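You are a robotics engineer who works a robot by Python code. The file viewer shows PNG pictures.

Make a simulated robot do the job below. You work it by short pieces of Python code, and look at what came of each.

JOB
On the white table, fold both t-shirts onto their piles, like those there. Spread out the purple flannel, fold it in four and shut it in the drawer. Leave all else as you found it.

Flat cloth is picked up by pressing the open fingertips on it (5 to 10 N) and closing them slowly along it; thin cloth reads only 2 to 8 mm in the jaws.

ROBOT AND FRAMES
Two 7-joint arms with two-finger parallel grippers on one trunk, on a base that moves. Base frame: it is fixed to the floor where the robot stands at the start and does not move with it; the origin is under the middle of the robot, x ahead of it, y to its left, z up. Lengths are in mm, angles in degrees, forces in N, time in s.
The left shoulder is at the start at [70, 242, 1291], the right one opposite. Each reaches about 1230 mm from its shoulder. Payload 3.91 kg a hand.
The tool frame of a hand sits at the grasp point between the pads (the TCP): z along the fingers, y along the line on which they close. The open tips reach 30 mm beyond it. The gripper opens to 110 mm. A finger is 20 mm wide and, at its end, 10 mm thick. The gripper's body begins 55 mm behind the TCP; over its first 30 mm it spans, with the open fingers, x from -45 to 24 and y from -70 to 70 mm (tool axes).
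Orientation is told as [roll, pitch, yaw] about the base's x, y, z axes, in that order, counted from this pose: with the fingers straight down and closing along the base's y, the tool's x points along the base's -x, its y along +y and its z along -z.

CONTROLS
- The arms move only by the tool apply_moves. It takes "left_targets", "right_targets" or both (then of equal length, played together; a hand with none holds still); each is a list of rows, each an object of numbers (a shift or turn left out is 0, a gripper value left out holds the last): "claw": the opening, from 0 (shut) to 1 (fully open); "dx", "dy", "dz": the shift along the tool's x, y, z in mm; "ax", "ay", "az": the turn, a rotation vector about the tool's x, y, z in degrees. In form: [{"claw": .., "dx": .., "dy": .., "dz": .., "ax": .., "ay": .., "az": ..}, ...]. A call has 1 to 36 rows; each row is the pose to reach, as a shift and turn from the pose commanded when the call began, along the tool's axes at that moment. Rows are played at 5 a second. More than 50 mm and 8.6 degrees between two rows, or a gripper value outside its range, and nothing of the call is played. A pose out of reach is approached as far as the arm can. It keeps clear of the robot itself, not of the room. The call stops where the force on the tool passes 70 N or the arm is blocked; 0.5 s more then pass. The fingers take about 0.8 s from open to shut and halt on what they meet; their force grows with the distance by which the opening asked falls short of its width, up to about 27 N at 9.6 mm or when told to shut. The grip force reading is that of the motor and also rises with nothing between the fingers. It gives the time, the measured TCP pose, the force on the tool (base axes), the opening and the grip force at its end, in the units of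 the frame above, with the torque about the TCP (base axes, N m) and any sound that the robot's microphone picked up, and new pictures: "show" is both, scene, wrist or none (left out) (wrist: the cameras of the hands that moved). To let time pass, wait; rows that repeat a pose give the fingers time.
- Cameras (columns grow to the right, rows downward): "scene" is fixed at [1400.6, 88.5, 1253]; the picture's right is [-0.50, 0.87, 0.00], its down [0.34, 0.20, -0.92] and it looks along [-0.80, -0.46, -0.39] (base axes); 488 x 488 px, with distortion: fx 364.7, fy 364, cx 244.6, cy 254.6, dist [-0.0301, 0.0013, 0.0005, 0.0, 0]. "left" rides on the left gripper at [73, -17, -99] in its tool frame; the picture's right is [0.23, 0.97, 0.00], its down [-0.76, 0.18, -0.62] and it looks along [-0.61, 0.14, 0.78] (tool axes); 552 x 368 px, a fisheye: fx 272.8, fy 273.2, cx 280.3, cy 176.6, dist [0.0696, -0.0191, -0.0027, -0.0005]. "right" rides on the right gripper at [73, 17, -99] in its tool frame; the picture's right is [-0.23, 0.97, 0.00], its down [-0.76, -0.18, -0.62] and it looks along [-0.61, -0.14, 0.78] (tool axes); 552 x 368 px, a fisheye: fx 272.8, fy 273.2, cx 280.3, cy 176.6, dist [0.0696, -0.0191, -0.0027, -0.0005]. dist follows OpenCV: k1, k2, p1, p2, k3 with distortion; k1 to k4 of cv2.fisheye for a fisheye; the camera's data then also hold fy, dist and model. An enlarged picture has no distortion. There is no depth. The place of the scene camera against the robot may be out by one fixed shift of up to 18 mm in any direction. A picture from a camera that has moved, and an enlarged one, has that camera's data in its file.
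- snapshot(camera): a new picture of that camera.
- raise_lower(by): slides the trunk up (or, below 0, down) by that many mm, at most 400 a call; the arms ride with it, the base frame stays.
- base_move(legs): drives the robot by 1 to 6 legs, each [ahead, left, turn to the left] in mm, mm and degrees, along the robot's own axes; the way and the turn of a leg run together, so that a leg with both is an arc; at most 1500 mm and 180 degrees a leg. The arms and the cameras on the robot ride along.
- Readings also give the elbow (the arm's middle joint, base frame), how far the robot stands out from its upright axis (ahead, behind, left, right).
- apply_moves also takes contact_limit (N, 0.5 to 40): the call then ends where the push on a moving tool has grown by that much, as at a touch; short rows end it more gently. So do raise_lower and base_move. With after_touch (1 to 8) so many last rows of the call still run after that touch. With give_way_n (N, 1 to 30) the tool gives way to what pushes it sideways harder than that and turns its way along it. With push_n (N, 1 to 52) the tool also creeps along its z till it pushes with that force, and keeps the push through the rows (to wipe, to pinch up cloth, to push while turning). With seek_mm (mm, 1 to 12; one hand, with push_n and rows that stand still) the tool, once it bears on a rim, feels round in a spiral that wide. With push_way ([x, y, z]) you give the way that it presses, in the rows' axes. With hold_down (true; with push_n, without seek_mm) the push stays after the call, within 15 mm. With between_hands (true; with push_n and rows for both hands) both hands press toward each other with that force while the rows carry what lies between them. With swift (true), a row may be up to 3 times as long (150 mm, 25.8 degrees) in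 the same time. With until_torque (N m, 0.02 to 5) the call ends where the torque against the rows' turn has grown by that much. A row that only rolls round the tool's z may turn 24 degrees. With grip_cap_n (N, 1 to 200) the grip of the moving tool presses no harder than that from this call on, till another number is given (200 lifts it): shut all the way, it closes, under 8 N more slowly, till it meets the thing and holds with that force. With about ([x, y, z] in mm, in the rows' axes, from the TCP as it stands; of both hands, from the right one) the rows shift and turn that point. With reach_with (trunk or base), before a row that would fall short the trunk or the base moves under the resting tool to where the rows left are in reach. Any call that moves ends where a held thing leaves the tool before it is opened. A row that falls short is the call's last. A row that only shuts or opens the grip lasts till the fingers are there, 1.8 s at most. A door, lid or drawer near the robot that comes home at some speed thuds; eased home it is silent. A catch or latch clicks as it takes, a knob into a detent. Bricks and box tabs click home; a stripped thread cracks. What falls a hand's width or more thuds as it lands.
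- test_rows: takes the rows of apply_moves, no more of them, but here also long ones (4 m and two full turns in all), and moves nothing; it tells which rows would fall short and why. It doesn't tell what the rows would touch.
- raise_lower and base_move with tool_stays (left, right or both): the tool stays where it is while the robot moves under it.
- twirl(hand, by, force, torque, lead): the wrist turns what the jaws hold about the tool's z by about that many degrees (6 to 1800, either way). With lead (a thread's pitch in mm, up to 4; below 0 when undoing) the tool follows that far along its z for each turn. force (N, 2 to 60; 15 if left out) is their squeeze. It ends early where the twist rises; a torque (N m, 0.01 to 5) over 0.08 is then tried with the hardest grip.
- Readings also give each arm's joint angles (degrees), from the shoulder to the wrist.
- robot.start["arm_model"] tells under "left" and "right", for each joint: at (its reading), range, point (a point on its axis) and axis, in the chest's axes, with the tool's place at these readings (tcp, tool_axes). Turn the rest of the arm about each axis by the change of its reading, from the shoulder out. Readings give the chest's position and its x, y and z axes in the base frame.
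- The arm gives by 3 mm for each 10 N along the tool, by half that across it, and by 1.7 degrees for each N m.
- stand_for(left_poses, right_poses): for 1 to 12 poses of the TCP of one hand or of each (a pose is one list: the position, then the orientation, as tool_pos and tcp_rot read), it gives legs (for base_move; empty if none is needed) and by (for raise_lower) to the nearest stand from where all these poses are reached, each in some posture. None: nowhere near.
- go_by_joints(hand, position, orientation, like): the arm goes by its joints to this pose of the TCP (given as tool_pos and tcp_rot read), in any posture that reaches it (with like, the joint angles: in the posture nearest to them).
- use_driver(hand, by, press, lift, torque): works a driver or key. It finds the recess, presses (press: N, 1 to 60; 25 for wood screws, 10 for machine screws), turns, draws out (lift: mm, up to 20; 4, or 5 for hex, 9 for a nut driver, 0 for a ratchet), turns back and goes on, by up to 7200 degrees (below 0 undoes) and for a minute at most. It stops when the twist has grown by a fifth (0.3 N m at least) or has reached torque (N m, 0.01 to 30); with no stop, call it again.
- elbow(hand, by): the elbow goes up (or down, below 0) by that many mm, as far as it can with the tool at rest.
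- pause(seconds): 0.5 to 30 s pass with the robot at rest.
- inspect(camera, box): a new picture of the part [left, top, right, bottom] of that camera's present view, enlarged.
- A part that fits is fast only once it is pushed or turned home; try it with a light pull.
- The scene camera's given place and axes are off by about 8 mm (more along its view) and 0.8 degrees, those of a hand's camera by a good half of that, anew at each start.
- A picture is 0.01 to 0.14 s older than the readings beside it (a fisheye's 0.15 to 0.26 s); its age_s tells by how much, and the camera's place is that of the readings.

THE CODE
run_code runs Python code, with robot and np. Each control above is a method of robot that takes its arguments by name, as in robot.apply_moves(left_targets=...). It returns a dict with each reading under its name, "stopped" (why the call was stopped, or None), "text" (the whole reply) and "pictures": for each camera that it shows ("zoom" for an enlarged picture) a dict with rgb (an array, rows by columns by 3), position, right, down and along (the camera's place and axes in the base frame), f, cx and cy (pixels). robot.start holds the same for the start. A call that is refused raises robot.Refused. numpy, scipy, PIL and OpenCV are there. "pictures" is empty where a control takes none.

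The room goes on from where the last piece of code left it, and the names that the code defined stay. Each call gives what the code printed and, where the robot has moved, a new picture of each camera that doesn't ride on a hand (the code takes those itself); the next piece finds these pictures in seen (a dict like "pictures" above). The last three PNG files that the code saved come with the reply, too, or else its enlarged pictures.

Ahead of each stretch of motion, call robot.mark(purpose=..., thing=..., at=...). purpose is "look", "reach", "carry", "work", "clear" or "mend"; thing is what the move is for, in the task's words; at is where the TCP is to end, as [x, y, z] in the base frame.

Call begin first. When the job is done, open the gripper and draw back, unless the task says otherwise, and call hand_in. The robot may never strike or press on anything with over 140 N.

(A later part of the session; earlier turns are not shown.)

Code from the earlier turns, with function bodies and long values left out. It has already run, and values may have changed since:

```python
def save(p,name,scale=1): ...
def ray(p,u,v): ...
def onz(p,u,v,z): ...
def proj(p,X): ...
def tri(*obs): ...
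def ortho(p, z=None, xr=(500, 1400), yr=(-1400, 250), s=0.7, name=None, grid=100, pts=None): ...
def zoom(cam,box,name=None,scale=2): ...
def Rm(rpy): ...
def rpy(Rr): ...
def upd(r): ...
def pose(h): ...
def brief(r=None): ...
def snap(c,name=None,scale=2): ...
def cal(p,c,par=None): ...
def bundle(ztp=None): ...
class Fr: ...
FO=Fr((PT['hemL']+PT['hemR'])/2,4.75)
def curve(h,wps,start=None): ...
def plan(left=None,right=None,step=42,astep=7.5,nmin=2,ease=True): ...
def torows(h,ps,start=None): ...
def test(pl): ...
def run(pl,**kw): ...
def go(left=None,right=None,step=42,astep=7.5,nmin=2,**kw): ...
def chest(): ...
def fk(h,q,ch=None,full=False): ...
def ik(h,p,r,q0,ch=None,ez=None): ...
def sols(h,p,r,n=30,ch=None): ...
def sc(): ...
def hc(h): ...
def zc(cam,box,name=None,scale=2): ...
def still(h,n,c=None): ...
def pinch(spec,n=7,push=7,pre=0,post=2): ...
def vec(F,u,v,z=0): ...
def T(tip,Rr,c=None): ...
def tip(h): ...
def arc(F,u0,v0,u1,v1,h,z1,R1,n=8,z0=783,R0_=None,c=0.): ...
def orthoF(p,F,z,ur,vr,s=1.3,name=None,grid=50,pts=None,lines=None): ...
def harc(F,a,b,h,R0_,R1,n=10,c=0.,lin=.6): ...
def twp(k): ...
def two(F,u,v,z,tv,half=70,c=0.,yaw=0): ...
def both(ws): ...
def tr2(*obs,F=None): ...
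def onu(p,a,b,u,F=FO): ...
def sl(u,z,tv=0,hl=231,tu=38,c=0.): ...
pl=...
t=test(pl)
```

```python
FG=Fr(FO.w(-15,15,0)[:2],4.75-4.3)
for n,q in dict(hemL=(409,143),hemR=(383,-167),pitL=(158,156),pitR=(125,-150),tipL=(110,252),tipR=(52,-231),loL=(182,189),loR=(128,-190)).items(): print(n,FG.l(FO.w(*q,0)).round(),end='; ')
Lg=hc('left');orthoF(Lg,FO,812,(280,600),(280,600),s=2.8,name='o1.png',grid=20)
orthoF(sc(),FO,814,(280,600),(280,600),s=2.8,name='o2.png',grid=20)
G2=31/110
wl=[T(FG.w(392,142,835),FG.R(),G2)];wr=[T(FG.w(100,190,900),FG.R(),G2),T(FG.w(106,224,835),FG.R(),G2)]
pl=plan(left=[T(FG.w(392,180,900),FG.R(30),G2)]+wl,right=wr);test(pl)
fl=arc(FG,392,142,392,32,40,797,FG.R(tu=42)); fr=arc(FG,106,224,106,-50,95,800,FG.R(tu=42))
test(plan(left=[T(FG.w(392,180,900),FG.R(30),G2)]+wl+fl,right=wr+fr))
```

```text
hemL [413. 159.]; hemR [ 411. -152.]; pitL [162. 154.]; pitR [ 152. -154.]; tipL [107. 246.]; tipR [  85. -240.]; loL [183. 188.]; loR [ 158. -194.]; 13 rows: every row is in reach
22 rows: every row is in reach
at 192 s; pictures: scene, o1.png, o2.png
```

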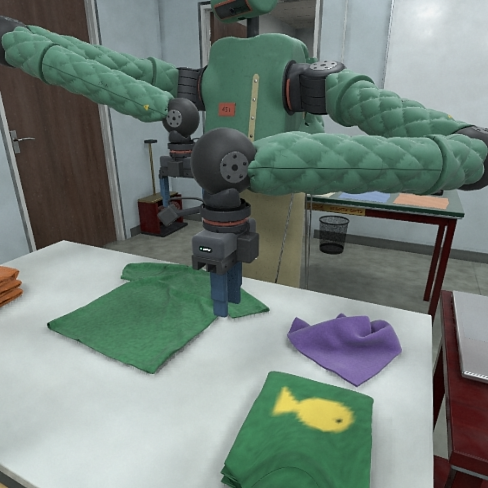

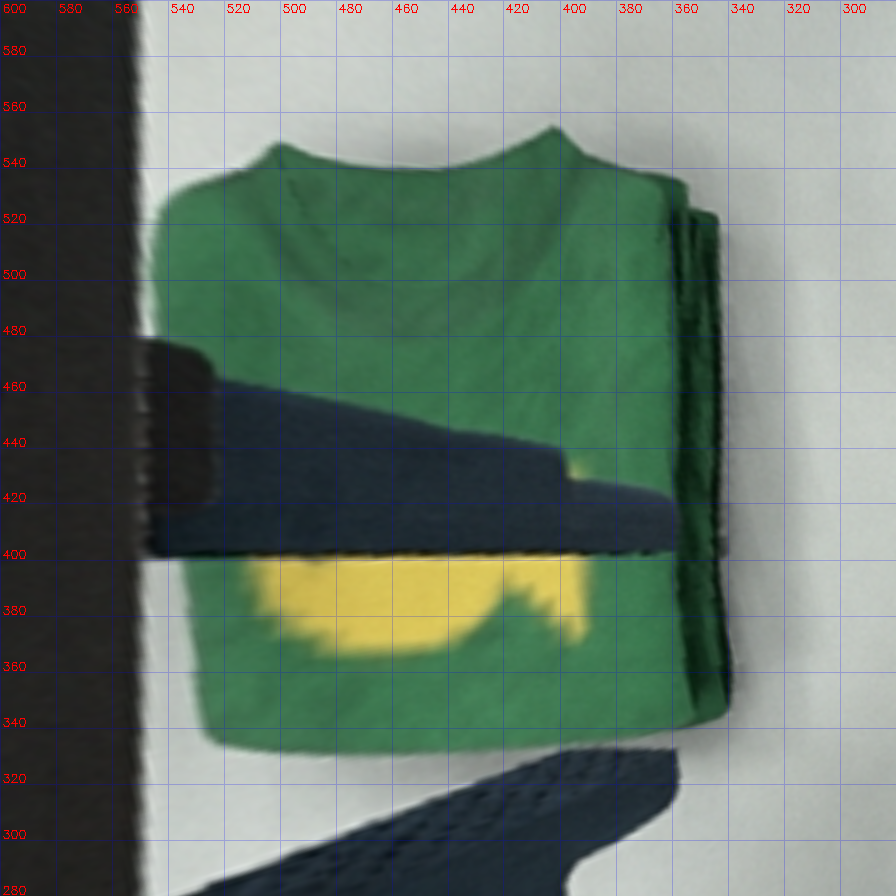

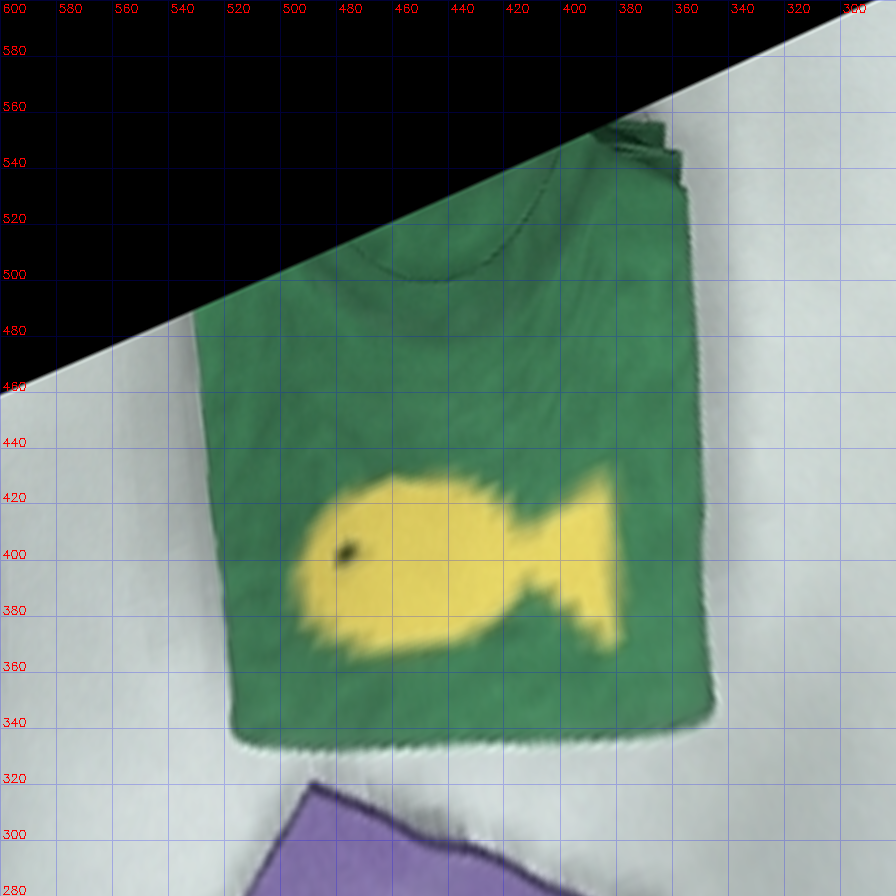

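```python
robot.mark(purpose='reach',thing='green t-shirt',at=list(FG.w(106,224,865)))
run(plan(left=[T(FG.w(392,180,900),FG.R(30),G2)]+wl,right=wr));brief()
L9=hc('left');R14=hc('right')
orthoF(L9,FG,785,(320,460),(60,220),s=4,name='o1.png',grid=20);orthoF(R14,FG,785,(40,200),(130,290),s=4,name='o2.png',grid=20);z=zc('scene',[100,240,300,400],'z1.png')
```

```text
t 195.1 stopped None base [185.3, -538.7, 3.4] chest z 1285.5
  left [994.3, -335.7, 865.1] [-0.1, 0.0, 0.5] F [-0.2, 0.4, 0.4] gap 32.5 grip 0.0 
     q [67.5, 36.1, -81.7, 90.3, -108.3, 84.8, -129.4] elbow [643.0, 21.0, 1114.0]
  right [706.0, -256.5, 864.9] [-0.1, 0.2, 0.7] F [-0.5, -0.4, 0.4] gap 31.1 grip 0.1 
     q [90.2, -1.2, -115.4, 101.7, 84.6, -65.2, 107.0] elbow [803.0, -699.0, 1270.0]
at 195 s; pictures: scene, o1.png, o2.png, z1.png
```

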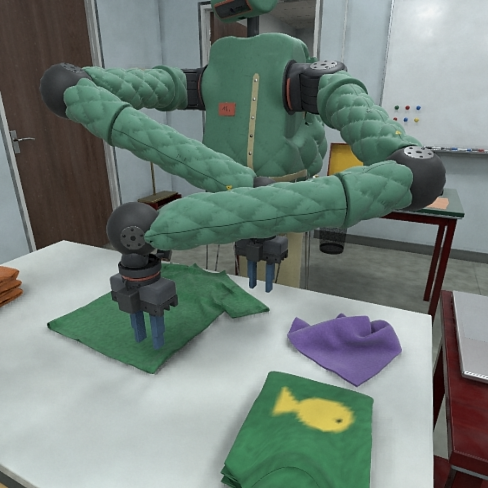

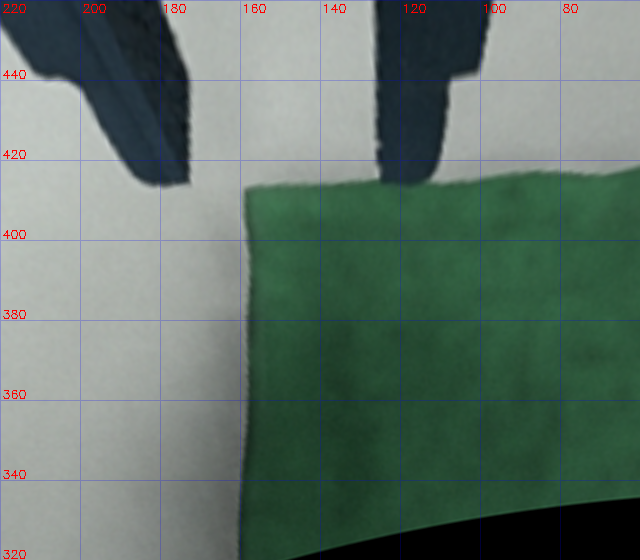

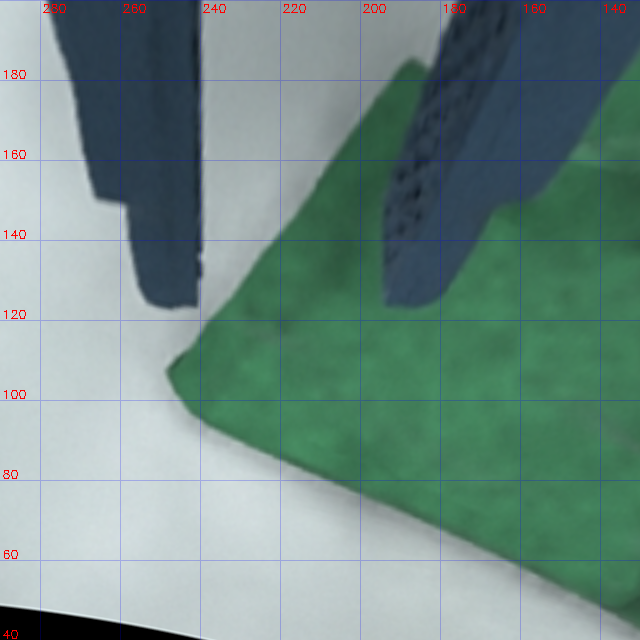

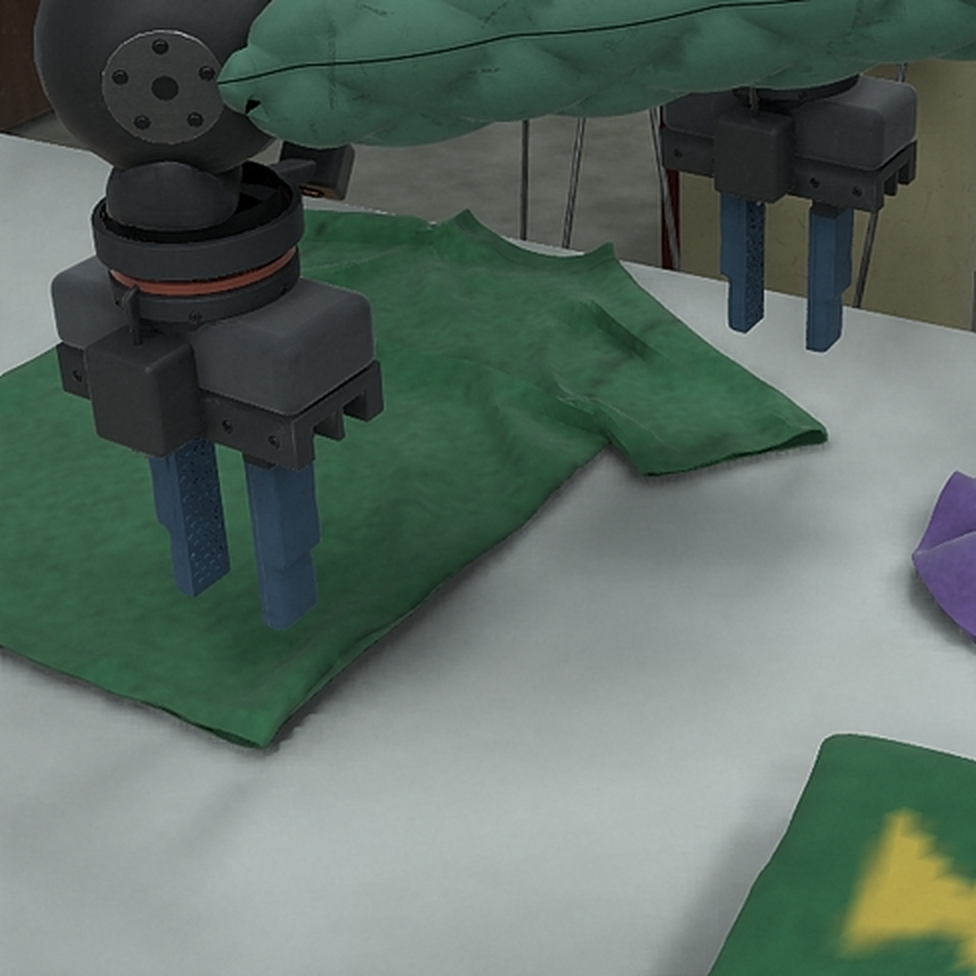

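```python
robot.mark(purpose='reach',thing='green t-shirt',at=list(FG.w(108,228,813)))
go(left=[T(FG.w(396,144,788),FG.R(),G2)],right=[T(FG.w(108,228,788),FG.R(),G2)],step=18)
run({'left':still('left',5),'right':still('right',5)},push_n=7); brief()
robot.mark(purpose='work',thing='green t-shirt',at=list(FG.w(108,218,813)))
pinch({'left':vec(FG,0,-10),'right':vec(FG,0,-10)},n=5,post=5); brief()
snap('left','l.png');snap('right','r.png');
```

```text
t 197.7 stopped None base [185.3, -538.7, 3.4] chest z 1286.3
  left [998.1, -333.9, 812.4] [0.0, 0.2, 0.6] F [-1.5, 1.0, 7.2] gap 31.5 grip 0.0 
     q [65.0, 34.7, -83.0, 86.5, -110.2, 81.5, -130.9] elbow [642.0, 9.0, 1093.0]
  right [710.2, -251.7, 812.4] [0.0, -0.1, 0.1] F [-0.9, -1.4, 7.6] gap 31.1 grip 0.2 
     q [86.5, -2.6, -118.1, 97.9, 81.6, -63.0, 107.0] elbow [799.0, -687.0, 1236.0]
t 200.0 stopped None base [185.3, -538.7, 3.4] chest z 1286.0
  left [998.2, -343.8, 812.4] [-0.2, 0.0, 0.6] F [-0.1, 1.9, 7.2] gap 4.5 grip 22.5 
     q [65.0, 34.1, -83.0, 86.5, -110.4, 81.3, -130.2] elbow [645.0, 4.0, 1091.0]
  right [710.8, -261.5, 812.5] [-0.1, -0.1, 0.1] F [-0.1, 0.7, 5.4] gap 2.4 grip 9.3 
     q [86.6, -1.6, -118.1, 98.9, 81.2, -63.0, 107.1] elbow [800.0, -697.0, 1236.0]
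at 200 s; pictures: scene, l.png, r.png
```

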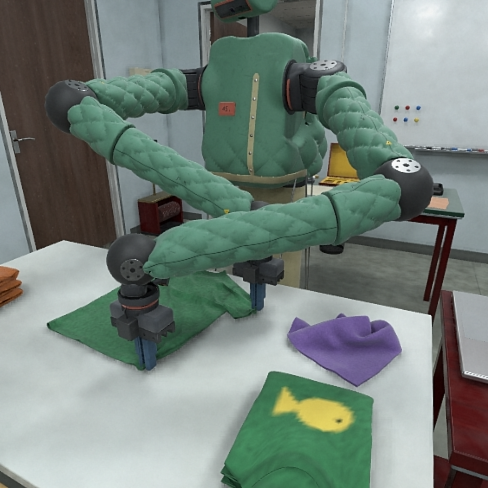

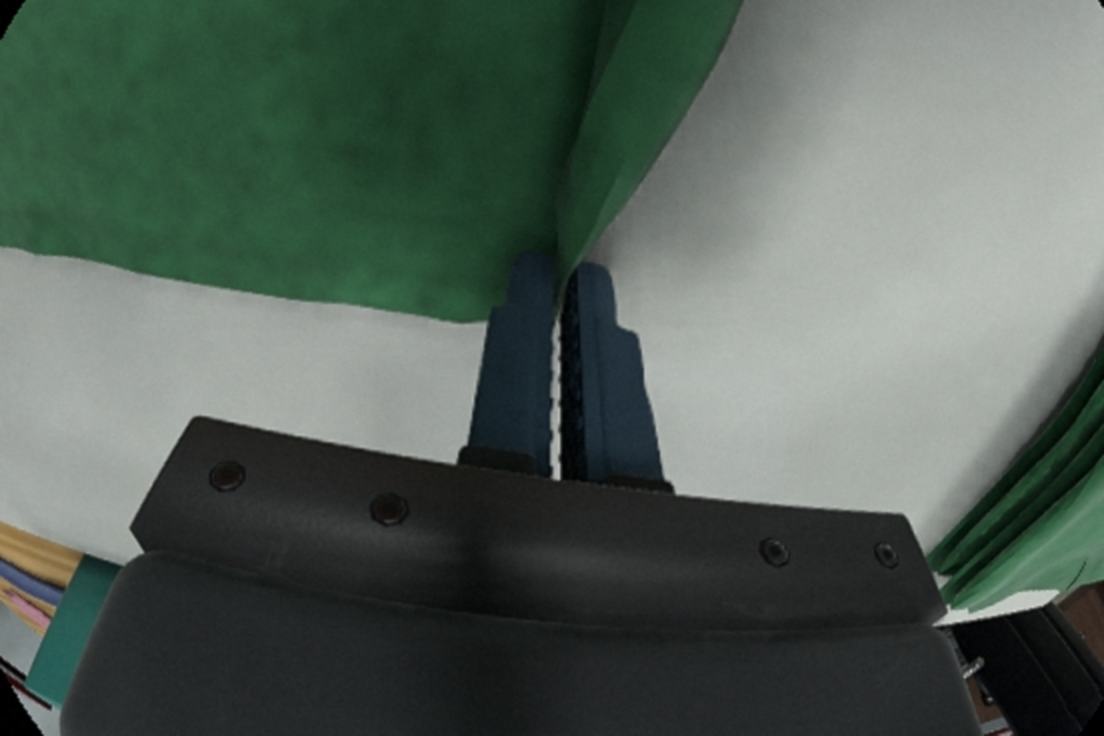

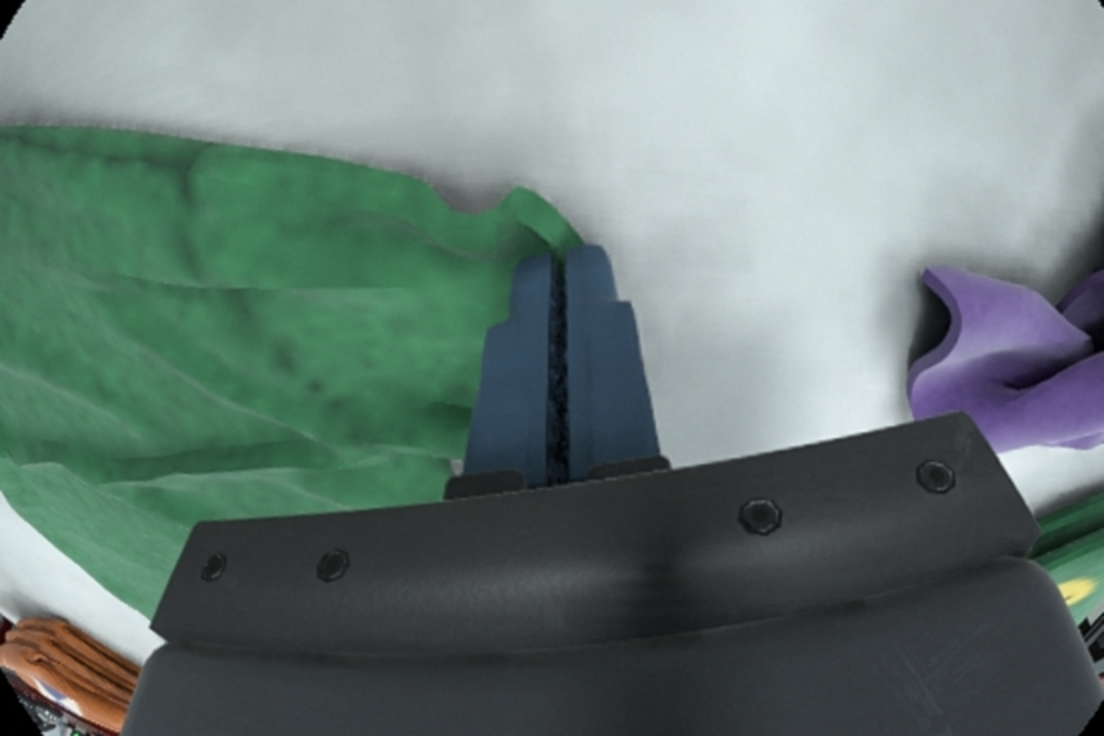

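```python
fl=arc(FG,396,134,396,46,34,795,FG.R(tu=42)); fr=arc(FG,108,218,108,-38,92,799,FG.R(tu=42))
pl=plan(left=fl,right=fr,step=24);t=test(pl)
if 'every row' in t['text']:
    robot.mark(purpose='work',thing='green t-shirt',at=list(fr[-1][0]))
    run(pl);brief()
    z=zc('scene',[30,230,270,400],'z1.png');orthoF(z,FG,788,(-40,460),(-280,220),s=1.8,name='o1.png');snap('right','r.png')
```

```text
15 rows: every row is in reach
t 204.2 stopped None base [185.3, -538.8, 3.4] chest z 1285.8
  left [998.4, -452.4, 813.4] [42.2, -0.1, 0.4] F [-0.1, 0.7, 1.8] gap 4.5 grip 22.1 
     q [77.5, 11.4, -108.4, 74.5, -115.5, 105.0, -115.2] elbow [753.0, -189.0, 1157.0]
  right [712.4, -539.3, 817.3] [42.2, -0.2, 0.7] F [-1.0, -0.8, 0.3] gap 2.1 grip 8.5 
     q [79.9, 44.4, -120.6, 123.4, 58.5, -21.8, 92.4] elbow [687.0, -1108.0, 1195.0]
at 204 s; pictures: scene, z1.png, o1.png, r.png
```

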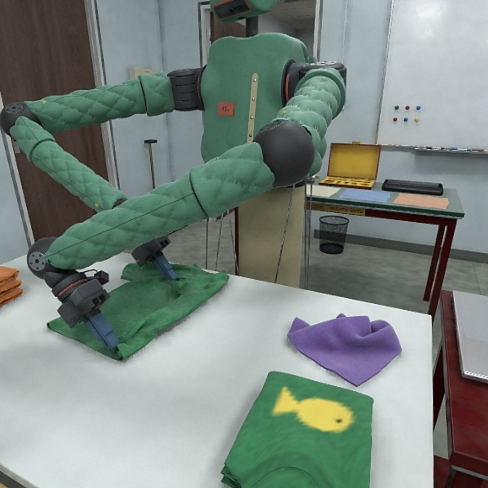

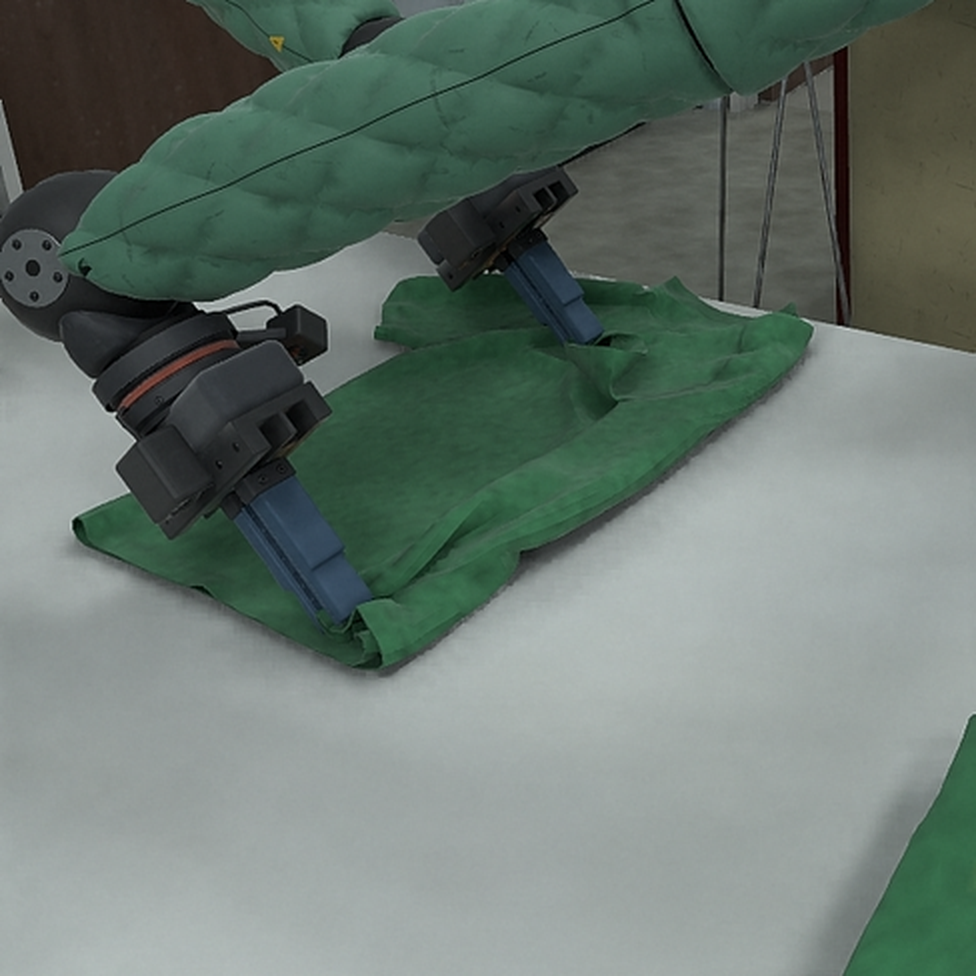

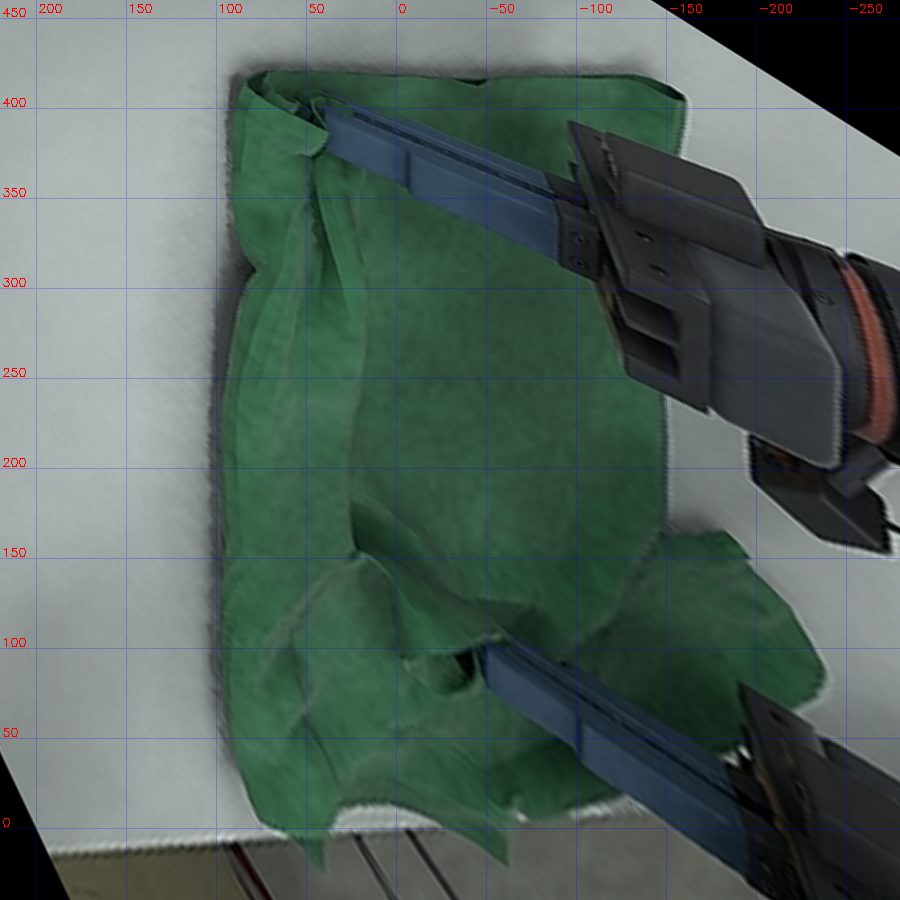

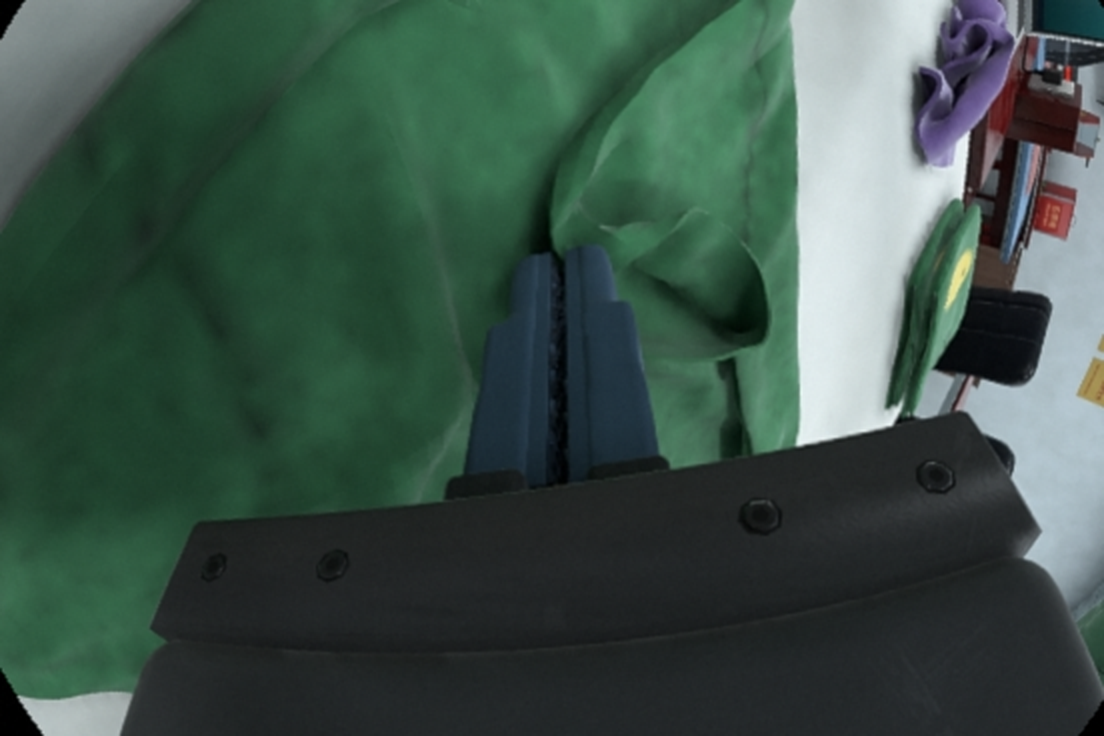

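```python
Rt=FG.R(tu=42)
wl=[T(FG.w(396,42,798),Rt,.2),T(FG.w(396,20,801),Rt,.24),T(FG.w(396,0,835),FG.R(tu=30),.2),T(FG.w(392,30,900),FG.R(0),.1)]
wr=[T(FG.w(108,-40,802),Rt,.2),T(FG.w(108,-62,805),Rt,.24),T(FG.w(108,-85,838),FG.R(tu=30),.2),T(FG.w(90,-30,920),FG.R(),.2)]
robot.mark(purpose='clear',thing='green t-shirt',at=list(wl[-1][0]))
run({'left':[wl[0]]*3,'right':[wr[0]]*3})
pl=plan(left=wl[1:],right=wr[1:],step=28); t=test(pl)
if 'every row' in t['text']:
    run(pl); brief()
    z=zc('scene',[30,230,270,400],'z1.png'); R15=hc('right');orthoF(R15,FG,790,(-20,300),(-260,160),s=2.2,name='o1.png'); L10=cal(snap('left','l.png'),'left')
```

```text
8 rows: every row is in reach
t 207.2 stopped None base [185.2, -538.8, 3.4] chest z 1285.7
  left [995.9, -447.0, 931.0] [-0.1, 0.2, 0.3] F [-0.5, 0.1, 0.4] gap 11.2 grip 0.1 
     q [80.9, 28.2, -94.4, 90.4, -98.1, 81.3, -120.2] elbow [709.0, -41.0, 1204.0]
  right [692.8, -509.6, 949.6] [-0.1, 0.0, -0.1] F [-0.7, 0.0, 0.3] gap 22.0 grip 0.0 
     q [101.8, 25.0, -120.7, 128.6, 81.9, -63.5, 106.3] elbow [775.0, -947.0, 1370.0]
at 207 s; pictures: scene, z1.png, o1.png, l.png
```

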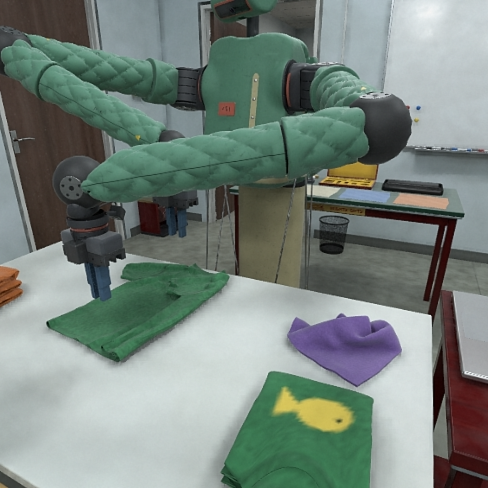

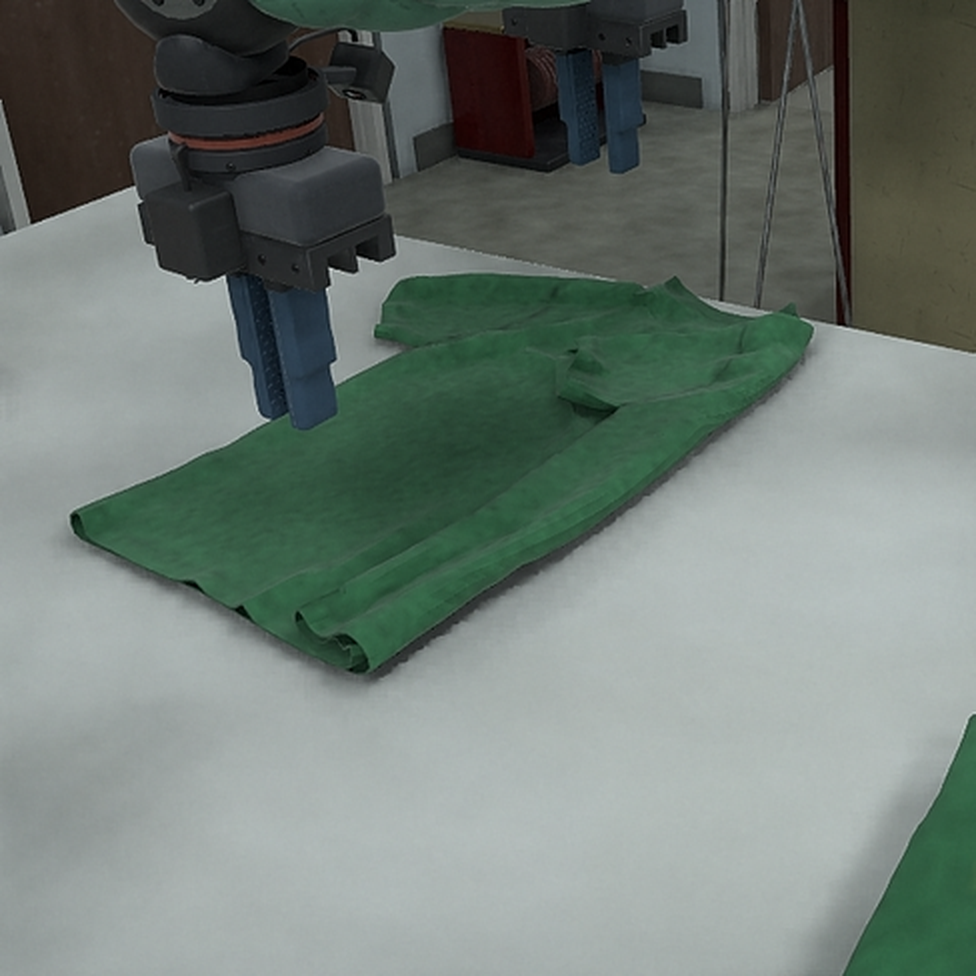

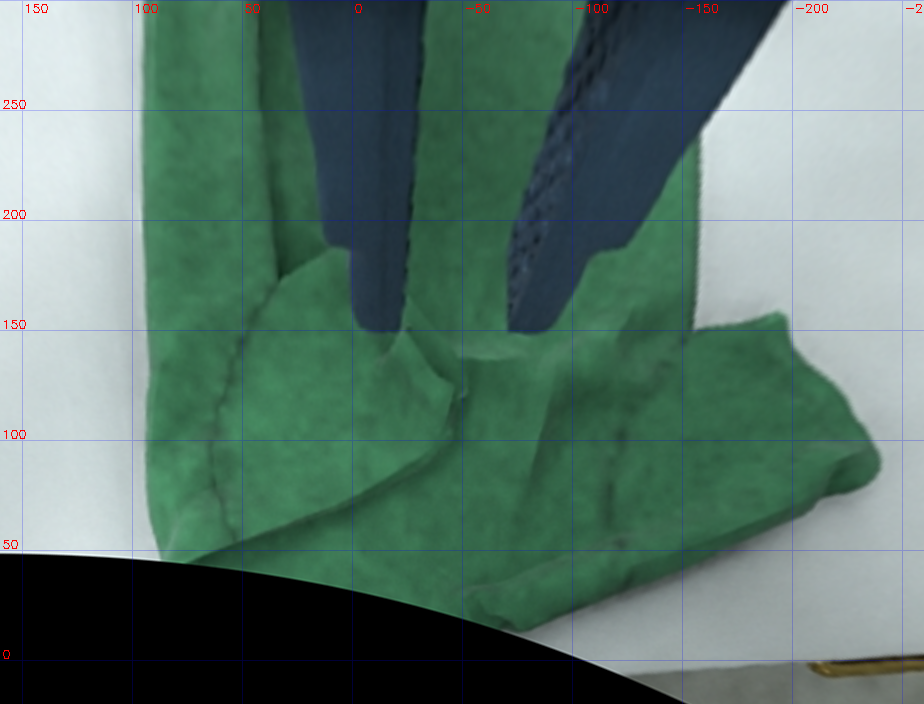

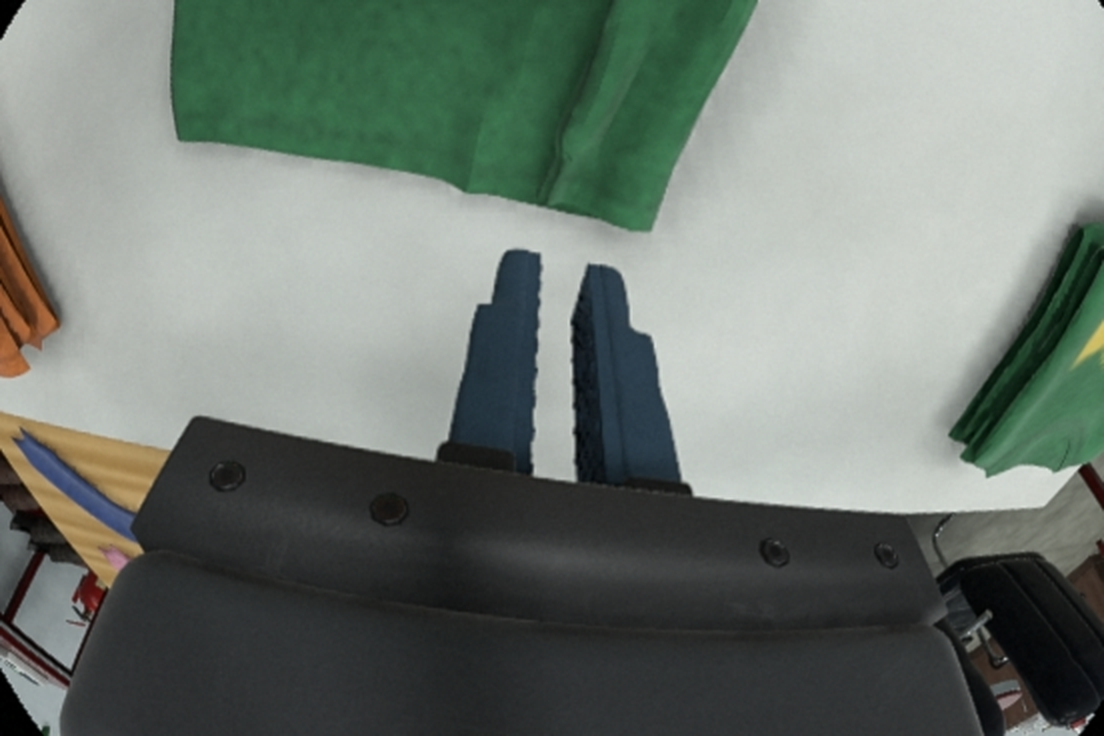

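```python
wl=[T(FG.w(394,-90,870),FG.R(),G2),T(FG.w(394,-137,835),FG.R(),G2)];wr=[T(FG.w(96,-160,880),FG.R(),G2),T(FG.w(97,-219,835),FG.R(),G2)]
fl=arc(FG,394,-128,394,-42,36,796,FG.R(tu=-42)); fr=arc(FG,97,-210,106,40,92,802,FG.R(tu=-42))
t=test(plan(left=wl+fl,right=wr+fr))
robot.mark(purpose='reach',thing='green t-shirt',at=list(FG.w(97,-219,865)))
run(plan(left=wl,right=wr));brief()
L9=hc('left');R14=hc('right')
orthoF(L9,FG,787,(320,460),(-220,-60),s=4,name='o1.png',grid=20);orthoF(R14,FG,788,(30,190),(-290,-130),s=4,name='o2.png',grid=20)
```

```text
14 rows: every row is in reach
t 209.5 stopped None base [185.2, -538.8, 3.4] chest z 1283.4
  left [998.9, -615.7, 864.5] [0.1, 0.3, 0.6] F [-0.5, 0.2, 0.5] gap 31.1 grip 0.1 
     q [76.8, 11.8, -95.6, 78.4, -101.1, 79.4, -114.7] elbow [753.0, -188.0, 1157.0]
  right [703.3, -699.9, 865.2] [-0.1, 0.0, 0.8] F [-0.4, -0.5, 0.0] gap 31.8 grip 0.1 
     q [92.9, 49.5, -124.7, 131.9, 68.0, -65.2, 89.6] elbow [665.0, -1145.0, 1280.0]
at 210 s; pictures: scene, o1.png, o2.png
```

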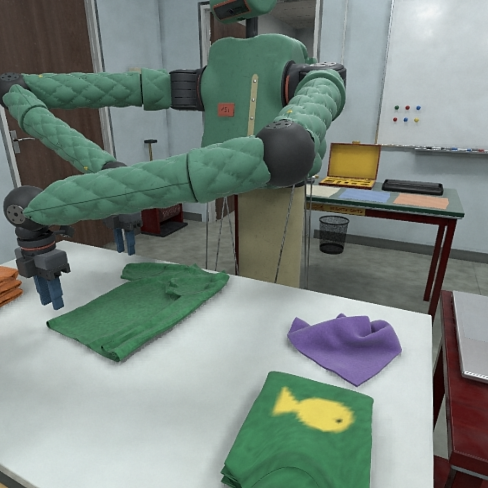

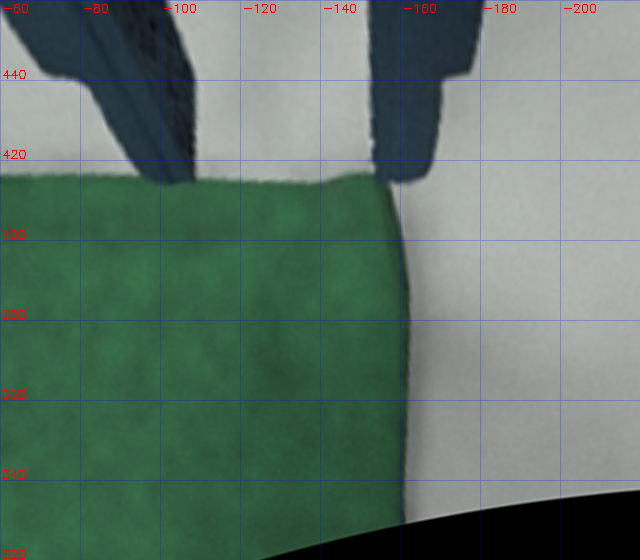

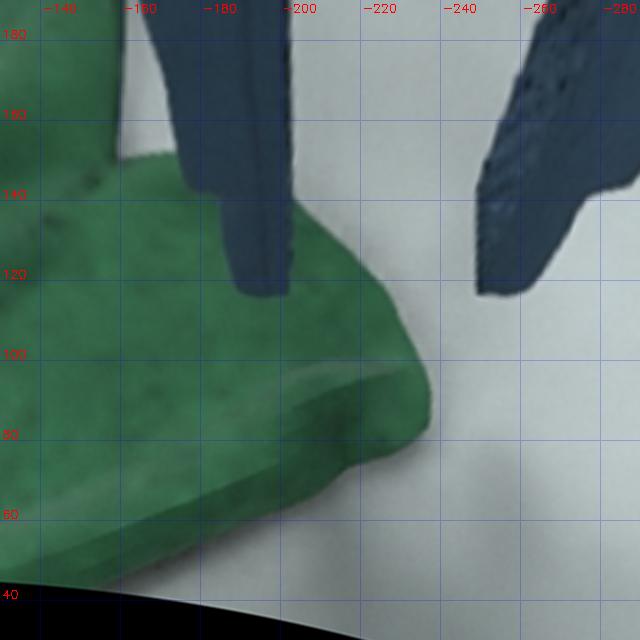

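```python
robot.mark(purpose='reach',thing='green t-shirt',at=list(FG.w(93,-221,813)))
go(left=[T(FG.w(397,-147,788),FG.R(),G2)],right=[T(FG.w(93,-221,788),FG.R(),G2)],step=18)
run({'left':still('left',5),'right':still('right',5)},push_n=7); brief()
robot.mark(purpose='work',thing='green t-shirt',at=list(FG.w(93,-211,813)))
pinch({'left':vec(FG,0,10),'right':vec(FG,0,10)},n=5,post=5); brief()
snap('left','l.png');snap('right','r.png');
```

```text
t 212.5 stopped None base [185.3, -538.7, 3.4] chest z 1286.6
  left [1001.8, -624.8, 812.3] [0.1, -0.3, 0.6] F [0.2, 0.9, 6.1] gap 31.5 grip 0.2 
     q [73.9, 9.7, -97.3, 74.2, -103.5, 76.1, -115.7] elbow [749.0, -208.0, 1131.0]
  right [697.7, -700.7, 812.0] [0.4, -0.1, 0.3] F [-1.2, -2.0, 8.8] gap 30.8 grip 0.1 
     q [87.6, 48.3, -126.0, 128.9, 62.4, -62.3, 91.3] elbow [671.0, -1137.0, 1248.0]
t 214.6 stopped None base [185.3, -538.7, 3.4] chest z 1286.4
  left [1001.8, -615.2, 812.4] [0.0, -0.3, 0.6] F [-0.5, -1.5, 8.3] gap 3.8 grip 26.3 
     q [73.9, 10.6, -97.3, 75.0, -103.4, 75.9, -115.9] elbow [747.0, -199.0, 1132.0]
  right [697.8, -691.5, 812.3] [0.1, -0.2, 0.3] F [-0.5, -1.3, 6.3] gap 3.8 grip 27.2 
     q [87.3, 47.2, -125.5, 128.8, 62.3, -63.0, 92.3] elbow [678.0, -1129.0, 1246.0]
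at 215 s; pictures: scene, l.png, r.png
```

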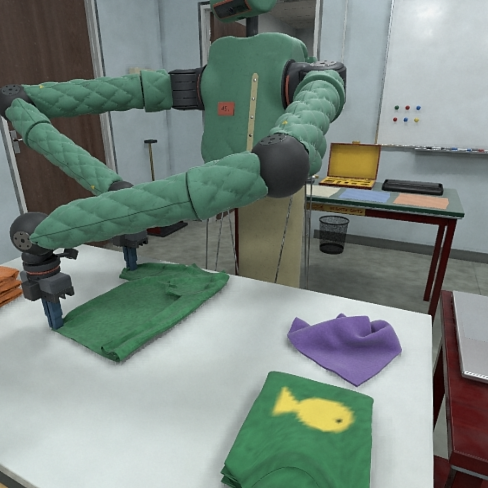

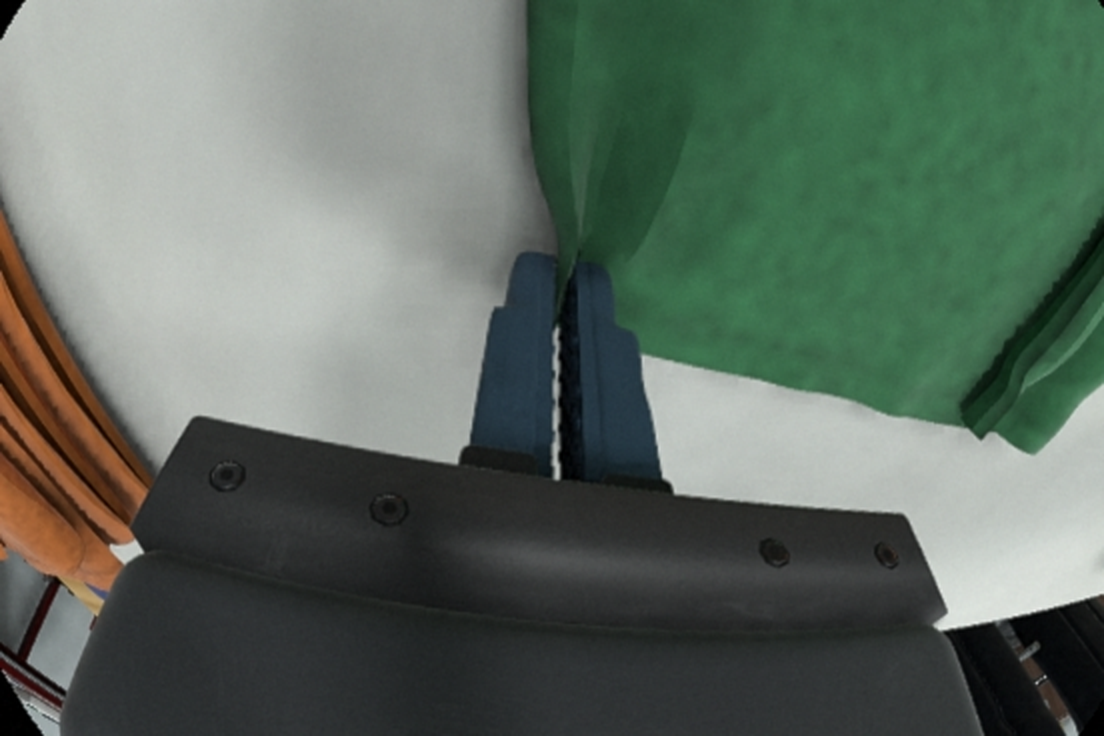

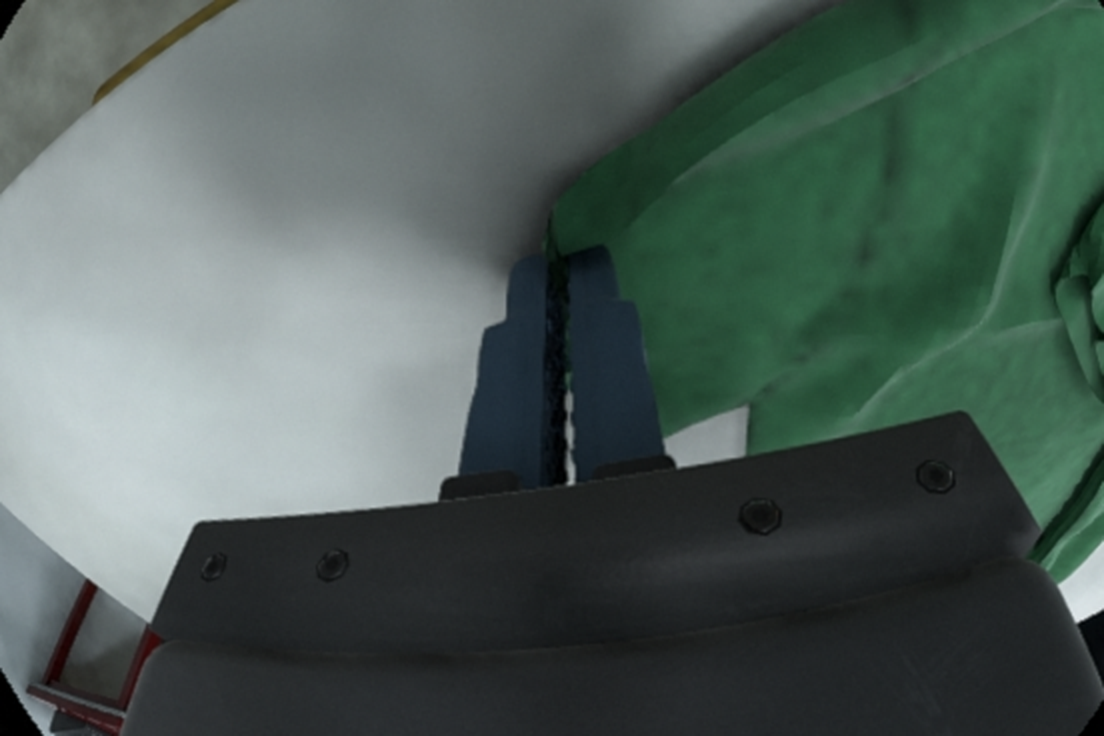

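```python
fl=arc(FG,397,-137,397,-42,38,797,FG.R(tu=-42)); fr=arc(FG,93,-211,98,42,92,804,FG.R(tu=-42))
pl=plan(left=fl,right=fr,step=24);t=test(pl)
if 'every row' in t['text']:
    robot.mark(purpose='work',thing='green t-shirt',at=list(fr[-1][0]))
    run(pl);brief()
    z=zc('scene',[30,230,270,400],'z1.png');snap('left','l.png');snap('right','r.png')
```

```text
15 rows: every row is in reach
t 218.9 stopped None base [185.3, -538.7, 3.4] chest z 1286.1
  left [1000.3, -499.8, 816.0] [-42.1, 0.1, 0.4] F [-0.3, -0.2, 0.0] gap 3.8 grip 25.8 
     q [59.2, 30.1, -78.5, 82.9, -82.3, 53.3, -144.8] elbow [642.0, -28.0, 1043.0]
  right [700.7, -418.1, 823.9] [-41.9, 0.1, 0.8] F [0.7, -0.2, 0.7] gap 3.5 grip 26.7 
     q [86.5, -1.0, -122.8, 100.8, 91.5, -98.9, 106.2] elbow [801.0, -704.0, 1232.0]
at 219 s; pictures: scene, z1.png, l.png, r.png
```

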